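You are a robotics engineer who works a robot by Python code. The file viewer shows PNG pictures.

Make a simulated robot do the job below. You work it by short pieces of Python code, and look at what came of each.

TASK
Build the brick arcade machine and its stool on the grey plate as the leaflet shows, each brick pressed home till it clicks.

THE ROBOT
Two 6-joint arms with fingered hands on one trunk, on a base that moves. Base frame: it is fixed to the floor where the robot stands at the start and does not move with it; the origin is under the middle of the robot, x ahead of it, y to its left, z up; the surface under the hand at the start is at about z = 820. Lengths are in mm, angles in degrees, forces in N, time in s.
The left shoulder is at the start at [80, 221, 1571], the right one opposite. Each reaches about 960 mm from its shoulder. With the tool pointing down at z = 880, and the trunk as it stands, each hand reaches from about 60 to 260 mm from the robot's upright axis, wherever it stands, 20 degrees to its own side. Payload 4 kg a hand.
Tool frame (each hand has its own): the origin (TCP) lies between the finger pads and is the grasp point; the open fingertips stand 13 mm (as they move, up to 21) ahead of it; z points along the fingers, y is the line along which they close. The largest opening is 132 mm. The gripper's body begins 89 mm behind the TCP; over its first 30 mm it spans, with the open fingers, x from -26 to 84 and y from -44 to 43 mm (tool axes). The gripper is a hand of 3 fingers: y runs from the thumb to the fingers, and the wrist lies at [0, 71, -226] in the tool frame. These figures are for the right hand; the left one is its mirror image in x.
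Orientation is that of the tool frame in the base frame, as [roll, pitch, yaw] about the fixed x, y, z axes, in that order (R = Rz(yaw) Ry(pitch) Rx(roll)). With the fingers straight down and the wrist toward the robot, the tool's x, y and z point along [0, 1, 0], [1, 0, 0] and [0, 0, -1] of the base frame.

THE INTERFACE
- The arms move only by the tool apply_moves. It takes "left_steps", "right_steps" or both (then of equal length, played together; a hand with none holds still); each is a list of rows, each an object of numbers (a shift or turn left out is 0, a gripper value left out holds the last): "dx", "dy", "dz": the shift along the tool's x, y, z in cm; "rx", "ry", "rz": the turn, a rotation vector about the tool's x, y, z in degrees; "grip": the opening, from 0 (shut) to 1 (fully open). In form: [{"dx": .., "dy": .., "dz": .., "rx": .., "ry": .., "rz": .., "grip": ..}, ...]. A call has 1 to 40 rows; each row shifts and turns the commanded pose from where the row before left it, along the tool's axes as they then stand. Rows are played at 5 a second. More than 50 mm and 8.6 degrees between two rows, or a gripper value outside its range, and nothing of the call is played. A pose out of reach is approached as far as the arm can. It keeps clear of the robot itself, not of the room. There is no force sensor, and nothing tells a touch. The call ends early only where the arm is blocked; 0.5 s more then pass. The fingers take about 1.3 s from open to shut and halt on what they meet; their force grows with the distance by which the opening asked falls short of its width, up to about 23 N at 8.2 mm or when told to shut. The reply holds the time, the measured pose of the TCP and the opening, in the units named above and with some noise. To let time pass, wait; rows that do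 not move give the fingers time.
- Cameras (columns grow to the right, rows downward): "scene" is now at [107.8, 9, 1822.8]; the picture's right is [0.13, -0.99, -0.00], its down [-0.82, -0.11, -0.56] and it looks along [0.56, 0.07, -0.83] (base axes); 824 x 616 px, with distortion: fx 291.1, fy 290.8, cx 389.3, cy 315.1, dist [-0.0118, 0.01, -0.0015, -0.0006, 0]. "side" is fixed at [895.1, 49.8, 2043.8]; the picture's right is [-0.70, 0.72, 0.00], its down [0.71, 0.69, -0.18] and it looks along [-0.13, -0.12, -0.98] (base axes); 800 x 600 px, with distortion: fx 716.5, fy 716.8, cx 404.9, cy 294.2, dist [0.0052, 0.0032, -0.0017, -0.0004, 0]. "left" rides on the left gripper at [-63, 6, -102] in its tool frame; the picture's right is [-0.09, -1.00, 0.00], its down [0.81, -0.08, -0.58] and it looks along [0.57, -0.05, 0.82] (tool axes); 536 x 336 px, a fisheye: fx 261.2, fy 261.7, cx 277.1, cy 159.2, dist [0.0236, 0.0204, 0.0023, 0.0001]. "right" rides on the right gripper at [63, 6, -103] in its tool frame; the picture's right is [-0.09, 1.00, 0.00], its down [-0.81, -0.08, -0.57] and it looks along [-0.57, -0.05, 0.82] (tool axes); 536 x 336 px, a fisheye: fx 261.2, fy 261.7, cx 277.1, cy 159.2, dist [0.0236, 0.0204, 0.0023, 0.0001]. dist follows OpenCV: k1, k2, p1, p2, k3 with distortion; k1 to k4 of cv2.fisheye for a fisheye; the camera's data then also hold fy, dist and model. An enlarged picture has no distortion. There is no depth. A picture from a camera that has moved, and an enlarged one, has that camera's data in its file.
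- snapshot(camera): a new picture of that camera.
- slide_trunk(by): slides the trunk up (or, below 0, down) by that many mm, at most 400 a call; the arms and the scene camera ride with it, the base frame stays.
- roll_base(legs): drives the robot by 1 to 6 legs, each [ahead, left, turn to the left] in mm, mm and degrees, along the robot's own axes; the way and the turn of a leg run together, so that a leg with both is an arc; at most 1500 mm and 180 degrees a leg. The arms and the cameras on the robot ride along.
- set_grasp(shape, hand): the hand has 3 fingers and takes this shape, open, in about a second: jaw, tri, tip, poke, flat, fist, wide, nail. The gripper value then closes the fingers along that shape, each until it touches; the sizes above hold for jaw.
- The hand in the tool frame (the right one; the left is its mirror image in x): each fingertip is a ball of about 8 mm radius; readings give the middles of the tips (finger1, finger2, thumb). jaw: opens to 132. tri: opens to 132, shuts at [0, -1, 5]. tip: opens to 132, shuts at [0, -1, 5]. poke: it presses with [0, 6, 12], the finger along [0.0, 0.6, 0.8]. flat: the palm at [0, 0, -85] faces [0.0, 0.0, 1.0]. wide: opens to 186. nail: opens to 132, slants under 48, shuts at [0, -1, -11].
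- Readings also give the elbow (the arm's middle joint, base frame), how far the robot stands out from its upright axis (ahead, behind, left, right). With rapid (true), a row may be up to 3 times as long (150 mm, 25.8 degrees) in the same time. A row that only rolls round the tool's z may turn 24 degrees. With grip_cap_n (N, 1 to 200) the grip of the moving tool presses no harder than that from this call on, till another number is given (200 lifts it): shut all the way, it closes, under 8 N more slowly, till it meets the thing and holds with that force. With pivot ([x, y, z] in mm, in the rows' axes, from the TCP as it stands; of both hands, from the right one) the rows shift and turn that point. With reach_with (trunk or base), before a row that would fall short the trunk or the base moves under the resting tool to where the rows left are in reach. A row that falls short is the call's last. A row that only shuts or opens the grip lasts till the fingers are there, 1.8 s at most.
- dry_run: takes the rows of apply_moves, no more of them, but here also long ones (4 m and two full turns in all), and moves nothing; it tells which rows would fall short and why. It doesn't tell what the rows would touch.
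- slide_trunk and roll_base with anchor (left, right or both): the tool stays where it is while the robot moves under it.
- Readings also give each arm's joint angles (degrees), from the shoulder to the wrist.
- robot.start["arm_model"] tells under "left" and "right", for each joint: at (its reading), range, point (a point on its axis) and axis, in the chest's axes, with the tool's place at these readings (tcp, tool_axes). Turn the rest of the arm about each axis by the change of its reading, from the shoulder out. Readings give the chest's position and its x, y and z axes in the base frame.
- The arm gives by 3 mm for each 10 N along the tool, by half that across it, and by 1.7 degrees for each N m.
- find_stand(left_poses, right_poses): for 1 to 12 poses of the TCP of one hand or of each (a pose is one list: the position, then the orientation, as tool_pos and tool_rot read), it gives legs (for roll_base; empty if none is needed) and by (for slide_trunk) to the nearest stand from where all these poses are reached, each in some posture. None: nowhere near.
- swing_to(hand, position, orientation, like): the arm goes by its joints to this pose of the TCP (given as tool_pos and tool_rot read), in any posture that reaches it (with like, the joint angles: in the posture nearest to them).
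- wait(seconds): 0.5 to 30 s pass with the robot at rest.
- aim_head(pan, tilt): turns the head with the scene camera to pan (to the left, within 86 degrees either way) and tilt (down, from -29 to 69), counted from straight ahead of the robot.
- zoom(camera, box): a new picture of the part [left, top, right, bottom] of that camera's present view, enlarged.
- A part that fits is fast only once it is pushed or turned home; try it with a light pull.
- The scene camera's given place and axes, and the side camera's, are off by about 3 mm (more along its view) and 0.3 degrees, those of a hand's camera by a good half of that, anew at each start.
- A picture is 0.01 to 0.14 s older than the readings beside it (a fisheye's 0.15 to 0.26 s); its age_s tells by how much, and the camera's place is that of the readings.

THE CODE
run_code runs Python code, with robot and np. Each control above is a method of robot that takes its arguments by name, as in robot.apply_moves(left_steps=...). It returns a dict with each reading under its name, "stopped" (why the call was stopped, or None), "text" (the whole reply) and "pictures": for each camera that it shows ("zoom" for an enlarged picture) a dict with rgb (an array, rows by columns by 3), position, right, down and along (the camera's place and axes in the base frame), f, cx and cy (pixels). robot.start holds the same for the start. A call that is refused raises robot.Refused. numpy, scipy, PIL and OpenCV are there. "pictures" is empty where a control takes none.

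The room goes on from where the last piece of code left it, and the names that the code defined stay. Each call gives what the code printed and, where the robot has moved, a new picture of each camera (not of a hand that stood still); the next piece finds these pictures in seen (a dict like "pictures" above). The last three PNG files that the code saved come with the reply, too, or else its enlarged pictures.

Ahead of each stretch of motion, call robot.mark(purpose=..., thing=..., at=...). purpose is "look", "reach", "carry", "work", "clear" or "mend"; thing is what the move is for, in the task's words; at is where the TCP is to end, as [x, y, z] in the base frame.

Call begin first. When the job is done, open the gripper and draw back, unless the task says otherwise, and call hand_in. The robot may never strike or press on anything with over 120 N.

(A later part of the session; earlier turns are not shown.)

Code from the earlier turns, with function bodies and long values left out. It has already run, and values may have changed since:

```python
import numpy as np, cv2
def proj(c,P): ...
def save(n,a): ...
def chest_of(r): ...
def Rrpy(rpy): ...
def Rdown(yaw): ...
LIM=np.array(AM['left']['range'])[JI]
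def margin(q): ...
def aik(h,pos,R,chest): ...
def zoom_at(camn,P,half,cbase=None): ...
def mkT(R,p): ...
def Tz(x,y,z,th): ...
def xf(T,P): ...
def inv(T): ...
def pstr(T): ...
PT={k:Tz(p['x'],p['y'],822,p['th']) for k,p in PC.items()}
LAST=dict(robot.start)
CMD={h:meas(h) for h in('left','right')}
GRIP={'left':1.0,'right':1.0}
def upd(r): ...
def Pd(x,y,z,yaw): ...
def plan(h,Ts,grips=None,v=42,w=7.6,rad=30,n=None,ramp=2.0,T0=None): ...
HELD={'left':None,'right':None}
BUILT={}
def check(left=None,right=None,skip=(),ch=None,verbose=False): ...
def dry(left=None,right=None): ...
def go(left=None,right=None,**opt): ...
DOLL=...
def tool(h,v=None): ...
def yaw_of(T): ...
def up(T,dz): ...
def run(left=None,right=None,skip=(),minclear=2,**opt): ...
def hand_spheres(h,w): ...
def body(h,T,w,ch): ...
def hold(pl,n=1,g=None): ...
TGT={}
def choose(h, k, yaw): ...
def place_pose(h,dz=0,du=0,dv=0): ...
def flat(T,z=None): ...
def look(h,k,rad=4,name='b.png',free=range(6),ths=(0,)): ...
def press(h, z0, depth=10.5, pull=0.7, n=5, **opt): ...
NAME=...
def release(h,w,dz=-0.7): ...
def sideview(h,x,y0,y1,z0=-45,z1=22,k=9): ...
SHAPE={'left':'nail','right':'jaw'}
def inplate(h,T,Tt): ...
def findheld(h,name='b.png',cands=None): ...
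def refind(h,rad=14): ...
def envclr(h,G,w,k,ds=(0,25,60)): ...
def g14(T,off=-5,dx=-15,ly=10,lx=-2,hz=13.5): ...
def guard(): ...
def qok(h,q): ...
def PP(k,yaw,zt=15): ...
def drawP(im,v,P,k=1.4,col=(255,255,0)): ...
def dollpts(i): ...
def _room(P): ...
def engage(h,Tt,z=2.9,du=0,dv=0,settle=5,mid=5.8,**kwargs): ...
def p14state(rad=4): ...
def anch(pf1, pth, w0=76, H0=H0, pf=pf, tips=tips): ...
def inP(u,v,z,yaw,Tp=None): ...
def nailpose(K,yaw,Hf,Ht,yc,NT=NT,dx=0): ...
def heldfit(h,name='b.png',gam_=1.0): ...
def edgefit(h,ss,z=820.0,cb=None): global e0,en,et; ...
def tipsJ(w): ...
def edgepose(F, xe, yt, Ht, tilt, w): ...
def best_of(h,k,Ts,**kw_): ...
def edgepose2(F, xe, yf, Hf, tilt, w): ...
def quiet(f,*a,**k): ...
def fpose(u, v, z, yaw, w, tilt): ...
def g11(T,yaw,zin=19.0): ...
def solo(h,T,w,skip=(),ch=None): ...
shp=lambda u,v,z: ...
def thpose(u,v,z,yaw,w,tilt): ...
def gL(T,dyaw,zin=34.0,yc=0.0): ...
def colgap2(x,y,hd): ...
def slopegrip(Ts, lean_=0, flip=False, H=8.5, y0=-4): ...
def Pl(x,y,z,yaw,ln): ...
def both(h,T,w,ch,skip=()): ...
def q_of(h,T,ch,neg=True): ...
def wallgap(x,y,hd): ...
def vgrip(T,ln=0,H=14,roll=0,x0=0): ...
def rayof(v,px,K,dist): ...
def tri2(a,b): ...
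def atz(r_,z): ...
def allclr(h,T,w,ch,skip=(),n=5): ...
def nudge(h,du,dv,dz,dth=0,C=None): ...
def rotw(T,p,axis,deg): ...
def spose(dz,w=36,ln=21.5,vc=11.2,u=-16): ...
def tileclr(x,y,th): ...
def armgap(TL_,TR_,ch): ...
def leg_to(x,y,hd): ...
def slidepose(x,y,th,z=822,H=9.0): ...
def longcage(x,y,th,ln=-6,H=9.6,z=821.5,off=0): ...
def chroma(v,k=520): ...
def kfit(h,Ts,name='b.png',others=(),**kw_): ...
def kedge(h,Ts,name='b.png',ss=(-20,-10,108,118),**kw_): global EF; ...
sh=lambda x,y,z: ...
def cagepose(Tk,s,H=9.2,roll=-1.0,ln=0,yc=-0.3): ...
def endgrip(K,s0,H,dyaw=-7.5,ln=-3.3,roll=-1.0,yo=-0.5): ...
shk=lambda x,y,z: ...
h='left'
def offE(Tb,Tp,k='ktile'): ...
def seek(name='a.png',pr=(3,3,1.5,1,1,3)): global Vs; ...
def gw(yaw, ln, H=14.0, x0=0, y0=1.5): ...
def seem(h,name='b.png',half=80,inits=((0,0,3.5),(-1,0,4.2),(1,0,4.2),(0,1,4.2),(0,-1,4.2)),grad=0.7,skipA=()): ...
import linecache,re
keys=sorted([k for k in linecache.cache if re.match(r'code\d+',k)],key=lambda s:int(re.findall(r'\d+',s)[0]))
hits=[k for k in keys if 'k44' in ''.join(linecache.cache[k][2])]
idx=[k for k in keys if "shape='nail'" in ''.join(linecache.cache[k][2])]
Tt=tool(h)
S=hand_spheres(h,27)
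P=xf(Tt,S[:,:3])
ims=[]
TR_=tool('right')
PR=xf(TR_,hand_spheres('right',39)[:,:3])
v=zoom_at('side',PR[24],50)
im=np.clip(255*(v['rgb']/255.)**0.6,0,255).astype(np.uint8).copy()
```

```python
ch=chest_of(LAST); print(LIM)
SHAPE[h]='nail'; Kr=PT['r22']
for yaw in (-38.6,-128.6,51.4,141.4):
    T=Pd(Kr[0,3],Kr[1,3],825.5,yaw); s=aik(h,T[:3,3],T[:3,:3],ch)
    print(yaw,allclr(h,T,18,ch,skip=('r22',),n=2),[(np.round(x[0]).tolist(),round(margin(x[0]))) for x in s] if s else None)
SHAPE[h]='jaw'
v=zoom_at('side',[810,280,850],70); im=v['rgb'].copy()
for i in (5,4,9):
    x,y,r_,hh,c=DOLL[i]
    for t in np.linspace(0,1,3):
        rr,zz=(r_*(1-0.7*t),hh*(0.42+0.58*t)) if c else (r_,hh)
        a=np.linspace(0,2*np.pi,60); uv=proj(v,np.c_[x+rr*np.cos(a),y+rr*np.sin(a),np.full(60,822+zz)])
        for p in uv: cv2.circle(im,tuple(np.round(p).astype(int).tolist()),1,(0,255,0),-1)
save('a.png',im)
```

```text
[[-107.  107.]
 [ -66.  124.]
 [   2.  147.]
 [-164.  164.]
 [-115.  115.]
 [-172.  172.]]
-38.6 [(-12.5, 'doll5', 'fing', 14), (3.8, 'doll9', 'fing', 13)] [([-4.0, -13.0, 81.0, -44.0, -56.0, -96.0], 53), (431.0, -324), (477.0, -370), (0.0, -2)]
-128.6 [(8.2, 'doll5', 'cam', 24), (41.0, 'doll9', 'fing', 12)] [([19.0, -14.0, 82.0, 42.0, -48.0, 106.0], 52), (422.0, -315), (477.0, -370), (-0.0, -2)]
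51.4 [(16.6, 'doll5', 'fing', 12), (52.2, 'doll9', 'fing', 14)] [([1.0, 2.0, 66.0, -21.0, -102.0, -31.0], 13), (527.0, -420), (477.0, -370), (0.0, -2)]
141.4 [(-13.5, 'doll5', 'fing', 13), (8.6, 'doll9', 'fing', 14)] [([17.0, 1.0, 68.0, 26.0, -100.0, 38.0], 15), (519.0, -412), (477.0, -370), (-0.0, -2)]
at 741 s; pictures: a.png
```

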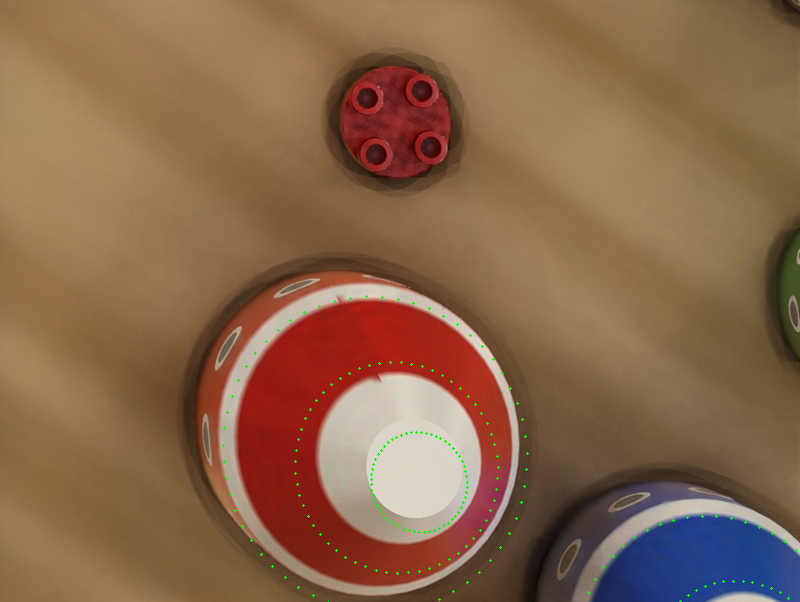

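```python
DOLL[5]=(843.5,297,44,107,1)
C=CMD[h].copy(); Kr=PT['r22']; yw=yaw_of(Kr)+90
Hr=Pd(Kr[0,3],Kr[1,3],866,yw)
held=HELD[h]; HELD[h]=None; BUILT['w22']=TGT['w22']
W=[up(C,30),Pl(748,-62,892,-48,-4),Pd(793,22,897,-10),Pd(786,160,888,28),Hr]
pl=plan(h,W,grips=[38/132,None,None,None,60/132],v=36,w=7.6,rad=30,ramp=2)
for i in range(len(pl)):
    T=pl[i][0]; c=allclr(h,T,40 if i<len(pl)-4 else 60,ch,n=1)[0]; q=body(h,T,40,ch)[3]; print(i,T[:3,3].round(),round(yaw_of(T)),c,q.round(),round(margin(q)))
print(dry(pl,None)); SHAPE[h]='jaw'; print(allclr(h,Hr,132,ch,n=3))
HELD[h]=held
```

```text
0 [688. -54. 854.] -62 (4.1, 'w22', 'fing', 2) [-58.   7.  65. -39. -84. -82.] 31
1 [699. -56. 875.] -61 (12.8, 'w22', 'fing', 0) [-57.   7.  69. -39. -87. -84.] 28
2 [723. -59. 885.] -54 (23.3, 'w22', 'fing', 1) [-54.   8.  69. -39. -89. -80.] 26
3 [749. -52. 891.] -47 (32.8, 'w22', 'fing', 1) [-50.   9.  69. -39. -90. -77.] 25
4 [758. -42. 893.] -39 (39.1, 'p14R', 'fing', 2) [-48.  10.  68. -38. -93. -72.] 22
5 [768. -26. 894.] -32 (35.9, 'p14L', 'fing', 1) [-46.   9.  69. -37. -96. -68.] 19
6 [776.  -9. 895.] -24 (28.9, 'p14L', 'fing', 1) [-43.   9.  70. -36. -98. -64.] 17
7 [785.   8. 896.] -17 (27.9, 'p14L', 'fing', 1) [ -40.    9.   71.  -34. -101.  -60.] 14
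8 [790.  28. 896.] -9 (29.0, 'slope', 'fing', 13) [ -37.    8.   72.  -33. -103.  -56.] 12
9 [791.  53. 895.] -1 (31.5, 'slope', 'fing', 13) [ -33.    6.   73.  -31. -105.  -53.] 10
10 [790.  80. 893.] 6 (33.3, 'doll0', 'fing', 0) [ -30.    5.   75.  -30. -107.  -49.] 8
11 [789. 108. 891.] 14 (38.4, 'doll0', 'fing', 0) [ -25.    3.   77.  -28. -109.  -46.] 6
12 [787. 135. 890.] 21 (47.5, 'doll0', 'fing', 12) [ -21.    2.   78.  -27. -110.  -43.] 5
13 [785. 161. 887.] 29 (44.1, 'doll9', 'fing', 2) [ -17.    1.   78.  -25. -111.  -40.] 4
14 [781. 194. 880.] 36 (35.4, 'doll9', 'fing', 2) [ -11.   -0.   79.  -24. -111.  -38.] 4
15 [777. 224. 873.] 44 (28.0, 'r22', 'fing', 2) [  -5.   -1.   78.  -23. -110.  -36.] 5
16 [774. 247. 868.] 49 (21.1, 'doll5', 'fing', 0) [  -1.   -1.   77.  -22. -110.  -34.] 5
17 [773. 255. 866.] 51 (13.5, 'doll5', 'fing', 0) [   1.   -1.   77.  -22. -110.  -34.] 5
['every row is in reach']
[(27.2, 'doll5', 'fing', 0), (42.9, 'doll7', 'fing', 5), (48.5, 'doll6', 'fing', 5)]
at 741 s; pictures: scene, side
```

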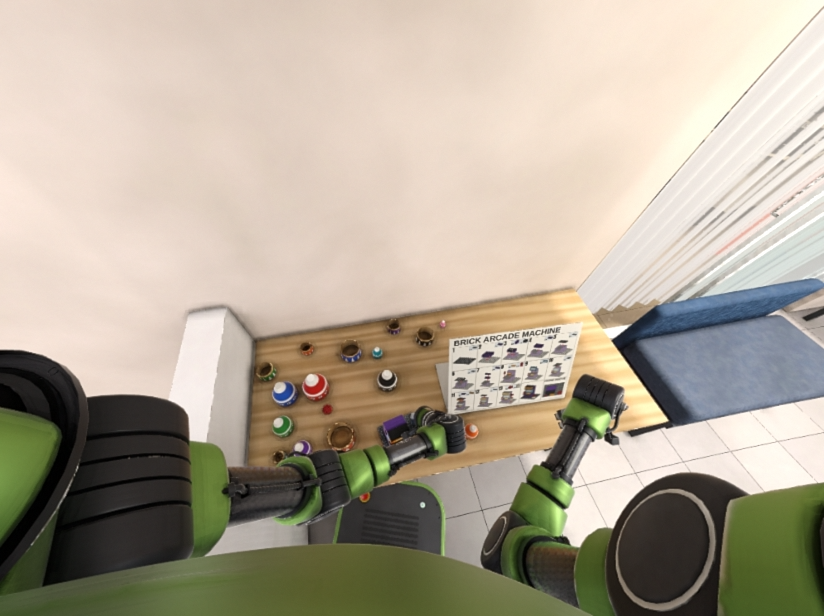

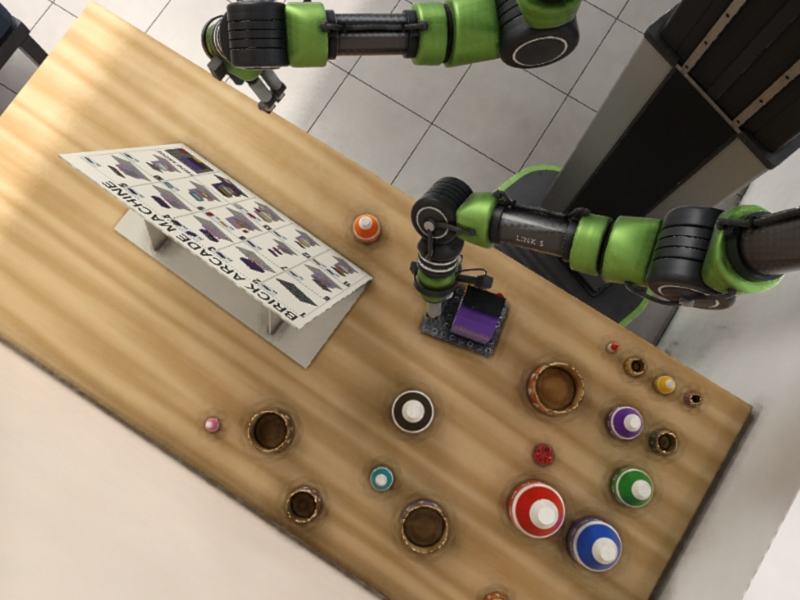

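```python
release(h,38,dz=-0.9); C=CMD[h].copy()
Hr=Pd(Kr[0,3],Kr[1,3],860,yw)@mkT(np.eye(3),[-10,0,0])
W=[up(C,32),Pl(748,-62,884,-48,-4),Pd(791,22,884,-10),Pd(783,160,874,28),Hr]
pl=plan(h,W,grips=[None,None,None,None,70/132],v=36,w=7.6,rad=30,ramp=2)
print([allclr(h,Hr,w,ch,n=1) for w in (40,60,80,100,132)])
SHAPE[h]='nail'; print([allclr(h,Hr,w,ch,n=1) for w in (20,40,50,60,72)]); SHAPE[h]='jaw'
print([allclr(h,T,40,ch,n=1)[0][:2] for T,g in pl])
robot.mark(purpose='reach',thing=NAME['r22'],at=[773,255,826])
r=run(left=hold(pl,2),grip_cap_n=200); print(r['left_joint angles'],r['chest position'])
o,Tt=look(h,'r22',rad=4)
```

```text
left t 742.5 at [688.7, -55.2, 843.7] [178.4, 8.5, -62.3] err [ 1.5 -1.2 -0.2] w 37.1 [[-12.0, 26.1, 5.1], [12.3, 25.1, 4.8], [0.0, -26.8, 3.9]]
[[(19.0, 'r22', 'fing', 2)], [(23.1, 'doll5', 'fing', 3)], [(25.3, 'doll5', 'fing', 0)], [(28.4, 'doll5', 'fing', 0)], [(35.6, 'doll5', 'fing', 0)]]
[[(23.8, 'doll5', 'fing', 0)], [(23.1, 'doll5', 'fing', 0)], [(23.1, 'doll5', 'fing', 0)], [(23.5, 'doll5', 'fing', 0)], [(24.5, 'doll5', 'fing', 0)]]
[(3.9, 'w22'), (10.8, 'w22'), (17.9, 'w22'), (24.7, 'w22'), (32.0, 'w22'), (35.3, 'p14R'), (28.0, 'p14R'), (26.3, 'p14R'), (26.8, 'slope'), (29.1, 'slope'), (30.4, 'doll0'), (35.9, 'doll0'), (44.1, 'doll0'), (37.0, 'doll9'), (31.2, 'doll9'), (21.5, 'r22'), (17.8, 'r22'), (19.0, 'r22')]
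{'left': {'n': 20, 'clear': (2.9, 'w22', 'fing', 0), 'margin': (6, 13), 'jump': 5, 'q': [0, -2, 76, -21, -109, -32]}, 'arms': 142} 
left t 746.6 at [769.6, 246.8, 860.4] [179.8, 0.1, 51.2] err [ 2.6 -0.2  0.4] w 69.3 [[-11.8, 42.4, 4.9], [12.4, 41.4, 4.4], [0.2, -44.3, 4.6]]
[-0.6, -2.3, 0.0, 77.5, -20.5, -109.4, -32.1] [376.7, 37.9, 1586.7]
r22 [772.93 254.49 821.87 | 0.35 0.09 -38.36] was [773.21 254.80 822.00 | 0.00 0.00 -38.64] s 7.6 230 233 0.0 | in tool [9.18 -2.25 39.11 | -179.57 -0.28 89.79]
at 747 s; pictures: scene, left, side, b.png
```

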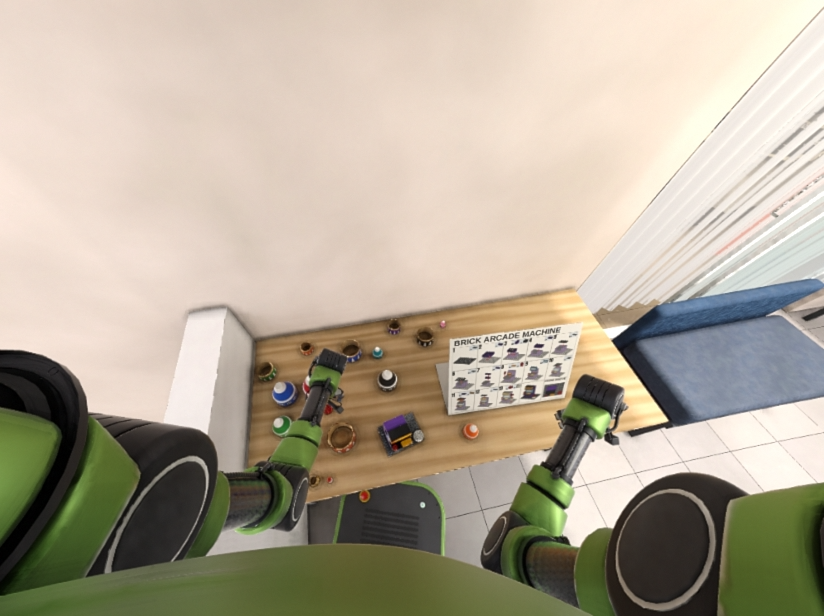

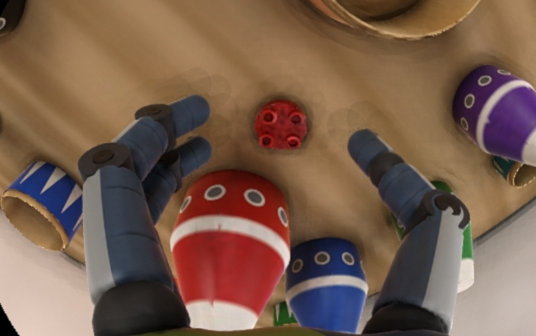

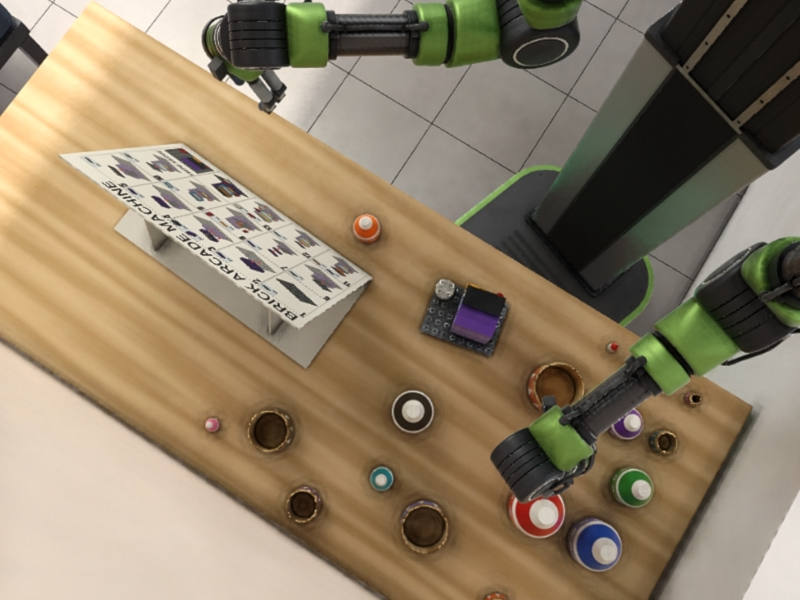

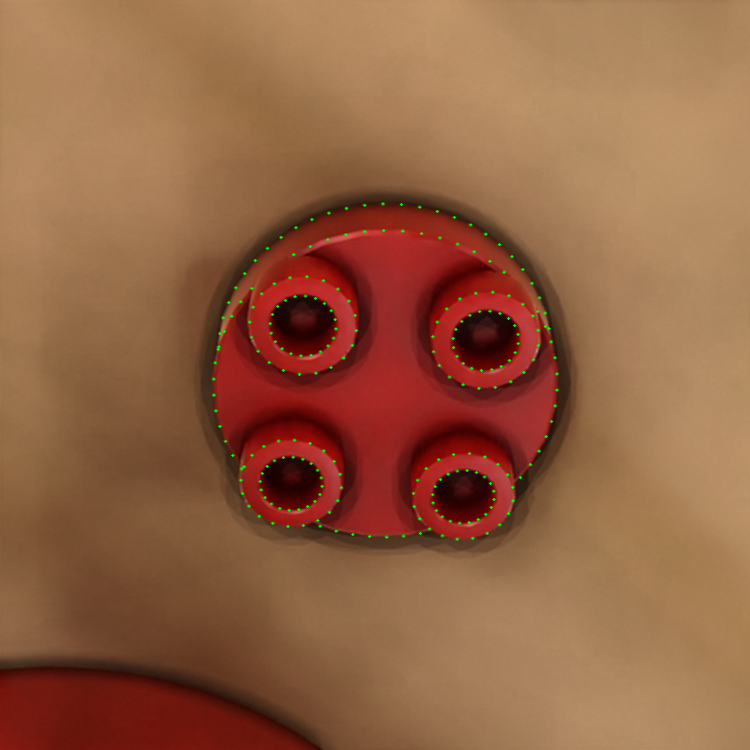

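```python
PT['r22']=Kr=flat(o['T'],o['T'][2,3]); CMD[h]=Tt
upd(robot.set_grasp(shape='nail',hand=h)); GRIP[h]=1.0; SHAPE[h]='nail'
def rpose(K,z=3.5,dy=1.8): return Pd(K[0,3],K[1,3],K[2,3]+z,yaw_of(K)+90)@mkT(Rrpy([-0.3,0,0]),[0,dy,0])
G=rpose(Kr)
pl=hold(plan(h,[up(G,22),up(G,9)],[50/132,20/132],v=6,rad=6,ramp=1.5),5)
r=run(left=pl,skip=('r22',))
o,Tt=look(h,'r22',rad=3); print(inplate(h,o['T'],Tt).tolist())
save('a.png',np.vstack([sideview('left',0,-45,5,z0=-40,z1=15,k=11),sideview('left',-12,-5,45,z0=-40,z1=15,k=11)]))
```

```text
{'left': {'n': 12, 'clear': (12.7, 'doll5', 'fing', 6), 'margin': (6, 0), 'jump': 1, 'q': [1, 1, 69, -21, -104, -31]}, 'arms': 295} 
left t 750.3 at [774.1, 255.7, 834.3] [179.9, 0.2, 51.8] err [-0.2  2.3 -0.1] w 19.8 [[-11.5, 17.3, -10.9], [11.6, 17.3, -11.0], [-0.8, -18.2, -12.3]]
r22 [771.45 254.88 821.47 | 0.42 0.16 -38.50] was [772.93 254.49 821.87 | 0.00 0.00 -38.36] s 7.2 195 198 0.01 | in tool [-0.83 -1.42 12.49 | -179.54 -0.18 90.39]
[[18.7, -10.4, 23.5], [18.6, 12.7, 23.5], [-16.9, 0.1, 24.7]]
at 750 s; pictures: scene, left, side, b.png, a.png
```

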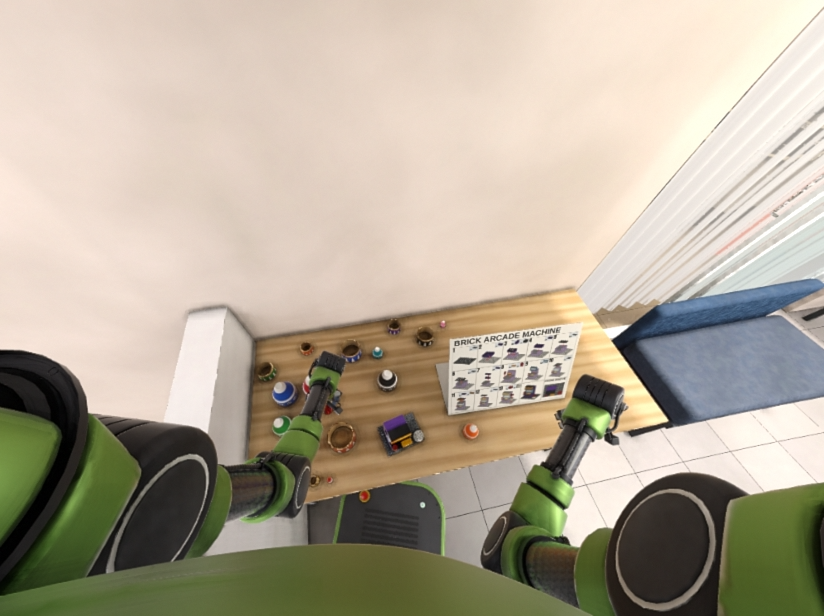

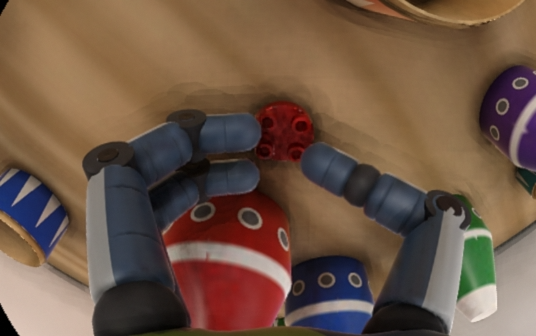

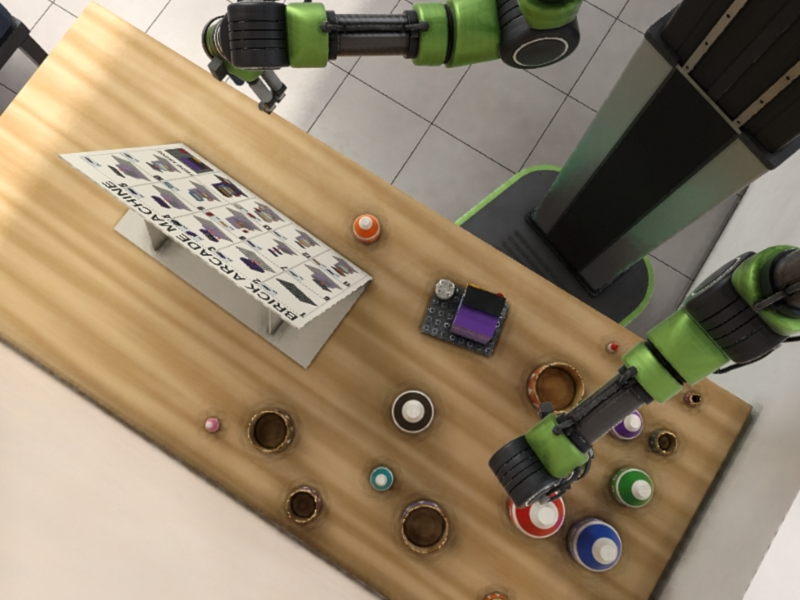

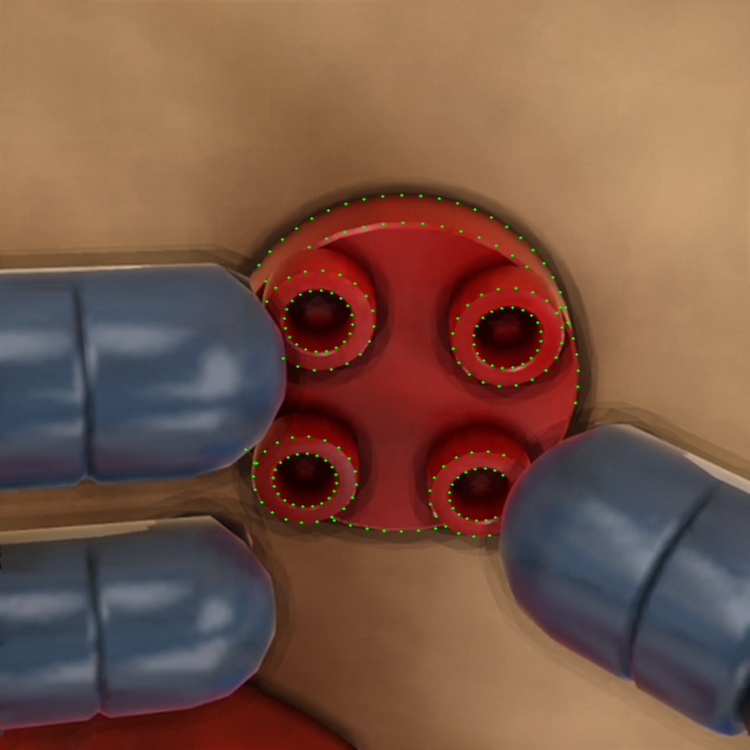

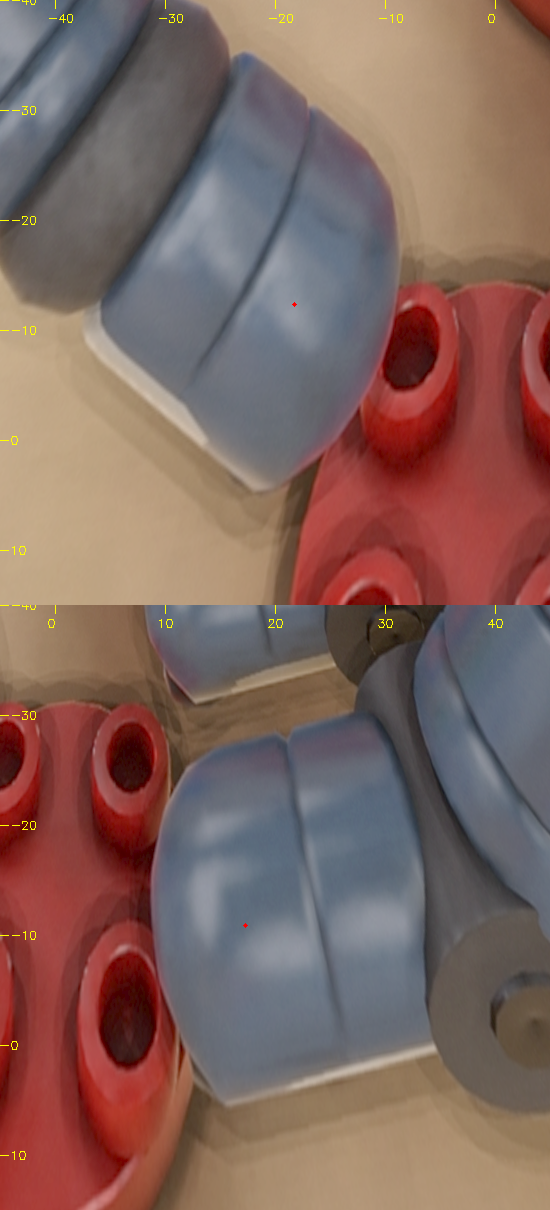

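```python
PT['r22']=Kr=flat(o['T'],o['T'][2,3]); CMD[h]=Tt
G=rpose(Kr,3.4,1.7); G=mkT(Tt[:3,:3],G[:3,3])
r=go(left=hold(plan(h,[G],n=3,ramp=1),5))
o,Tt=look(h,'r22',rad=2); print(inplate(h,o['T'],Tt).tolist())
```

```text
left t 752.0 at [773.2, 252.4, 823.5] [179.9, 0.2, 51.8] err [ 0.4 -1.4 -1.4] w 19.9 [[-12.5, 17.9, -10.9], [12.2, 18.2, -11.5], [-0.8, -18.2, -12.3]]
r22 [773.32 256.31 821.97 | 0.30 0.14 -38.60] was [771.45 254.88 821.47 | 0.00 0.00 -38.50] s 6.6 183 187 0.01 | in tool [-0.01 -2.28 3.80 | -179.57 -0.12 90.38]
[[20.2, -12.2, 14.8], [20.4, 12.5, 15.2], [-15.9, -0.8, 16.1]]
at 752 s; pictures: scene, left, side, b.png
```

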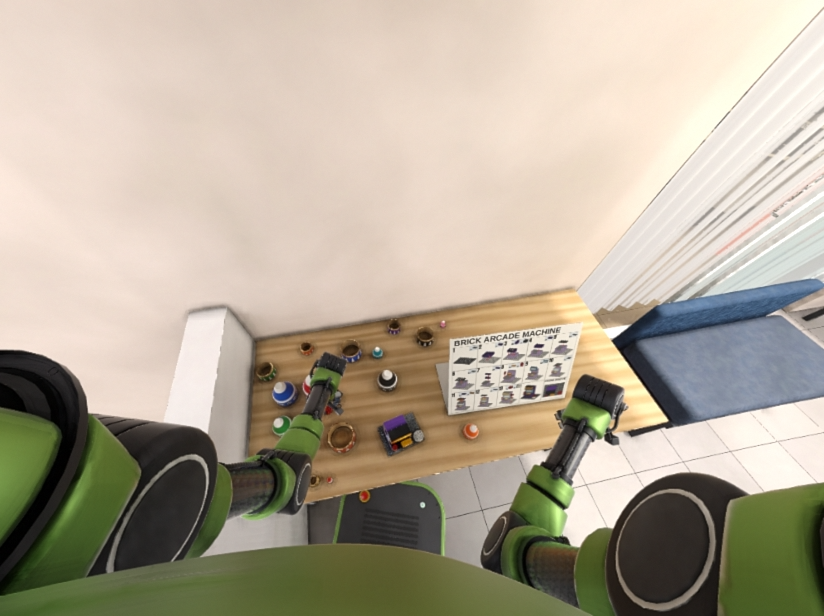

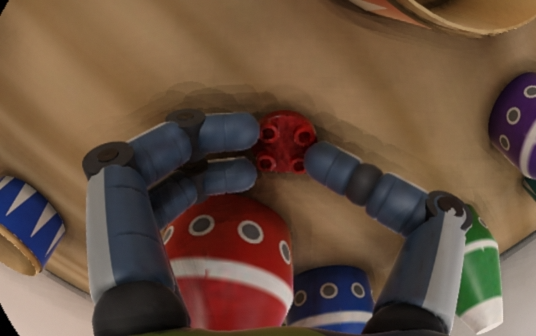

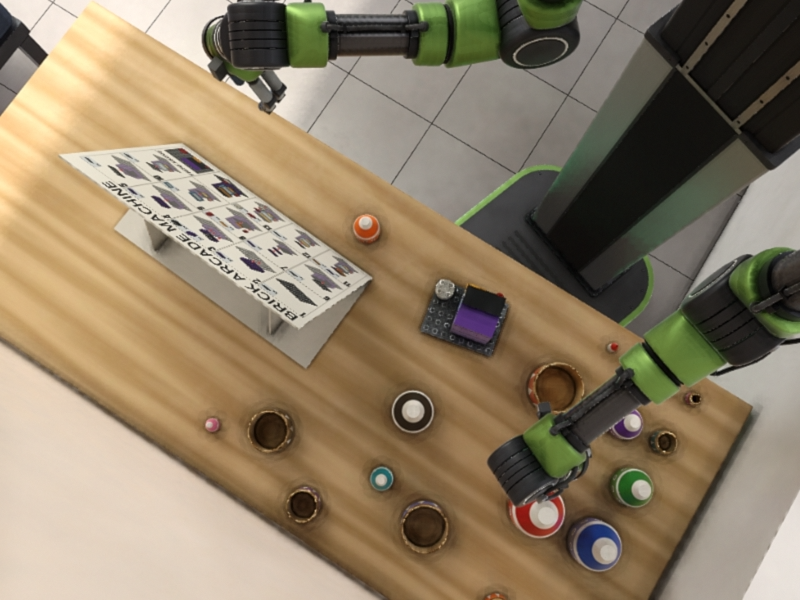

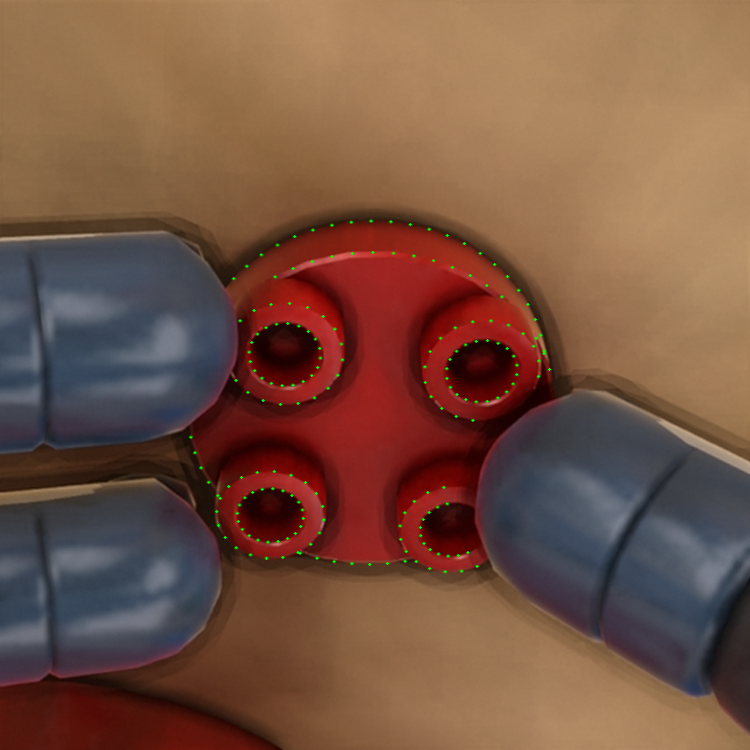

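```python
PT['r22']=Kr=flat(o['T'],o['T'][2,3]); CMD[h]=Tt; C=up(Tt,-0.8)@mkT(np.eye(3),[0,-0.3,0])
r=go(left=[(C,None),(C,None),(C,0.0),(C,None),(C,None)],grip_cap_n=9)
o,Tt=look(h,'r22',rad=3); print(inplate(h,o['T'],Tt).tolist())
```

```text
left t 754.1 at [774.1, 251.9, 823.5] [180.0, 0.2, 51.8] err [-0.8 -3.2 -1.5] w 18.2 [[-12.8, 16.6, -11.4], [11.6, 16.1, -11.2], [-0.8, -18.2, -12.3]]
r22 [772.40 254.68 820.73 | 0.57 0.09 -38.36] was [773.32 256.31 821.97 | 0.00 0.00 -38.60] s 7.0 170 173 0.02 | in tool [-0.28 -1.70 2.52 | -179.40 -0.14 90.15]
[[18.3, -12.3, 14.1], [17.7, 12.1, 13.6], [-16.5, -0.4, 14.8]]
at 754 s; pictures: scene, side, b.png
```

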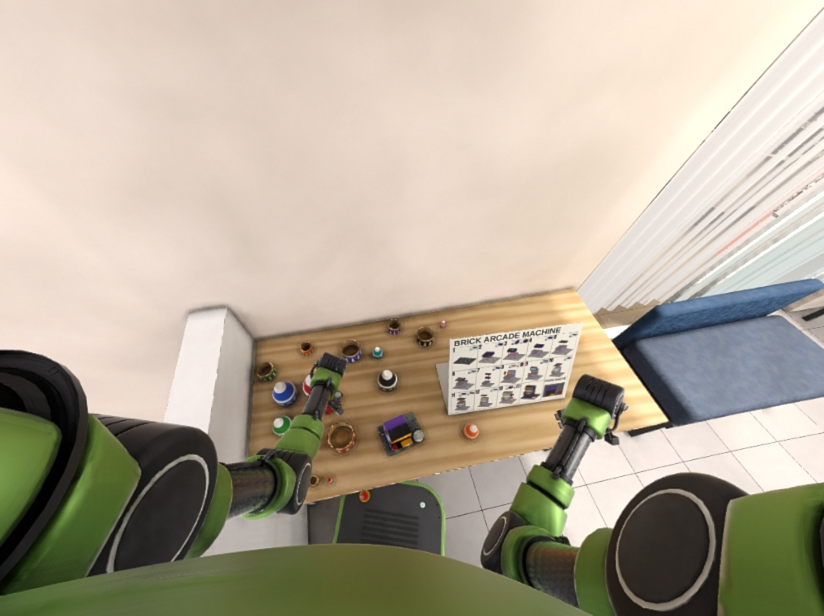

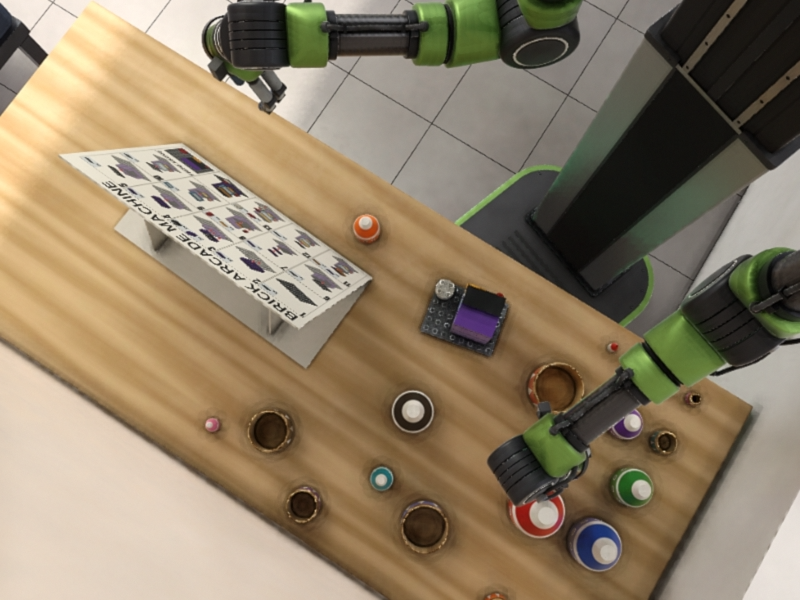

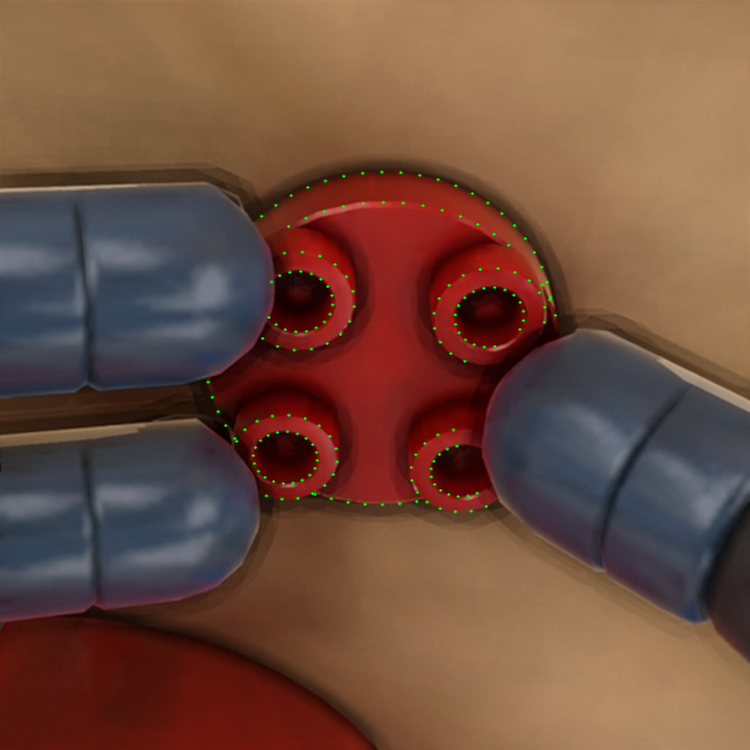

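```python
HELD[h]=('r22',inv(Tt)@o['T']); Kr=flat(o['T'],o['T'][2,3])
robot.mark(purpose='carry',thing=NAME['r22'],at=[687,-54,851])
r=go(left=[(up(C,0.8),None),(up(C,1.0),None),(up(C,1.2),None),(up(C,3),None),(up(C,7),None),(up(C,7),None),(up(C,7),None),(up(C,7),None)])
o,Tt=findheld(h)
```

```text
left t 755.7 at [773.4, 253.2, 829.5] [179.9, 0.2, 51.7] err [-1.5 -1.9 -2.5] w 18.2 [[-12.8, 16.6, -11.4], [11.6, 16.1, -11.2], [-0.8, -18.2, -12.3]]
in hand [-0.39 -1.70 2.42 | -179.30 -0.37 90.08] was [-0.28 -1.70 2.52 | -179.40 -0.14 90.15] world [770.67 253.84 827.45 | 0.49 0.33 -38.35] 166 172 0.02
[[18.2, -12.2, 14.1], [17.7, 12.2, 13.6], [-16.6, -0.3, 14.6]]
at 756 s; pictures: scene, left, side, b.png
```

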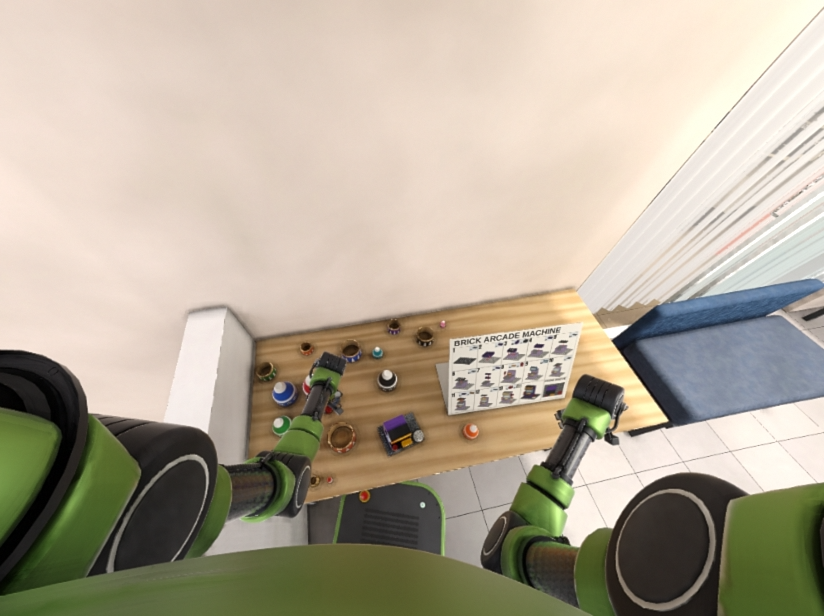

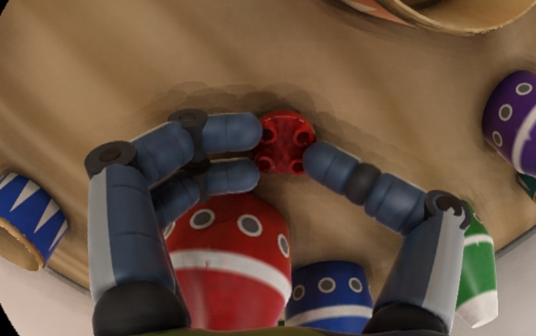

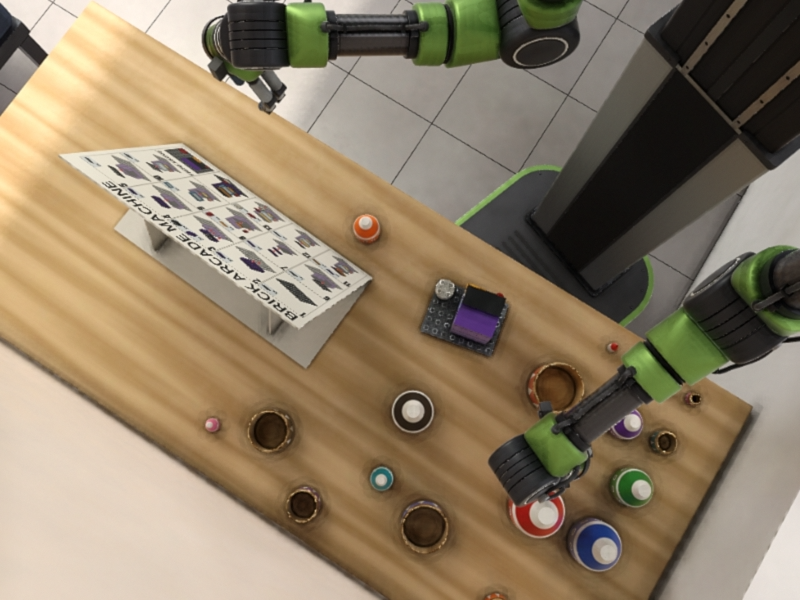

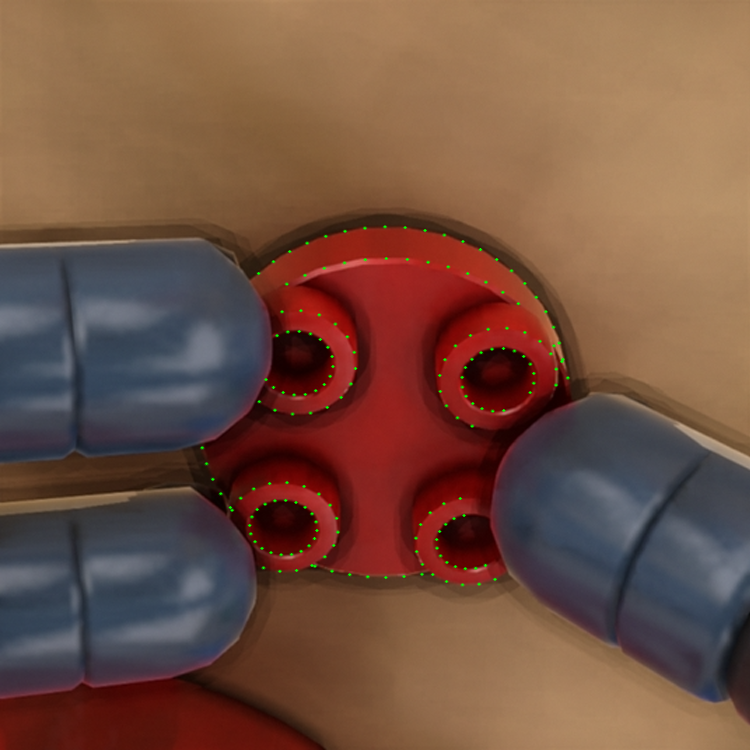

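```python
HELD[h]=('r22',inv(Tt)@o['T']); PT.pop('r22',None); CMD[h]=Tt; PT['plate']=Tz(697.1,2.4,821.7,-66.2)
choose(h,'r22',-66); H_=place_pose(h,11); print(pstr(H_),pstr(TGT['r22']))
W=[up(Tt,22),Pd(783,160,872,28),Pd(790,22,882,-12),Pd(746,-64,880,-52),up(H_,10),H_]
pl=hold(plan(h,W,v=32,w=7,rad=28,ramp=2.5),4)
cl=[check(left=pl[i:i+1])['left'] for i in range(len(pl)-4)]; print([(c['clear'][:3],c['margin'][0]) for c in cl])
assert min(c['clear'][0] for c in cl)>6
robot.mark(purpose='carry',thing=NAME['r22'],at=place_pose(h,3.4)[:3,3].round().tolist())
r=run(left=pl)
Tt=seem(h,inits=((0,0,11),(-2,0,11),(2,0,11),(0,2,11),(0,-2,11),(-1.5,-1.5,10),(1.5,1.5,12),(-1.5,1.5,10),(1.5,-1.5,12)),grad=1.4)
```

```text
[685.82 -55.49 860.72 | 179.63 0.70 -66.12] [48.00 -32.00 25.60 | 0.00 0.00 -90.00]
[((13.8, 'doll5', 'fing'), 10), ((21.8, 'doll5', 'fing'), 7), ((35.9, 'doll5', 'fing'), 7), ((34.4, 'doll9', 'held'), 7), ((36.2, 'doll9', 'fing'), 7), ((42.8, 'doll9', 'fing'), 7), ((39.6, 'doll0', 'fing'), 8), ((36.1, 'doll0', 'fing'), 9), ((36.9, 'slope', 'cam'), 11), ((27.7, 'slope', 'fing'), 13), ((25.7, 'slope', 'fing'), 15), ((25.2, 'p14L', 'fing'), 17), ((22.5, 'p14L', 'fing'), 19), ((24.1, 'p14L', 'fing'), 22), ((27.1, 'p14R', 'held'), 24), ((31.4, 'ktile', 'cam'), 27), ((30.7, 'ktile', 'cam'), 30), ((23.6, 'w22', 'held'), 32), ((18.6, 'w22', 'held'), 34), ((12.8, 'w22', 'held'), 36), ((7.5, 'w22', 'held'), 36)]
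{'left': {'n': 25, 'clear': (7.5, 'w22', 'held', 20), 'margin': (7, 1), 'jump': 5, 'q': [-59, 1, 74, -41, -79, -80]}, 'arms': 130} 
left t 760.9 at [686.4, -55.1, 859.1] [179.7, 0.9, -66.0] err [ 0.6  0.4 -1.6] w 17.5 [[-11.6, 17.2, -10.0], [11.6, 16.5, -10.3], [0.0, -18.4, -11.8]]
   [1.07 0.17 8.86 | 2.54 -3.42 1.08] 477 516 0.08
   [1.07 0.17 8.86 | 2.54 -3.42 1.08] 477 515 0.08
   [1.07 0.17 8.86 | 2.54 -3.42 1.08] 476 515 0.08
off target [1.07 0.17 8.86 | 2.54 -3.42 1.08] | in hand [0.23 -1.46 2.99 | -175.31 -2.99 89.05] | plate [697.16 1.62 821.68 | 0.28 -0.32 -66.23]
   tool [686.19 -56.44 859.26 | 179.80 0.94 -65.88] cmd [685.82 -55.49 860.72 | 179.63 0.70 -66.12] score 4.07 tips [[17.8, -11.0, 14.9], [17.4, 12.2, 13.3], [-17.7, 1.2, 13.8]]
at 761 s; pictures: scene, left, side, b.png
```

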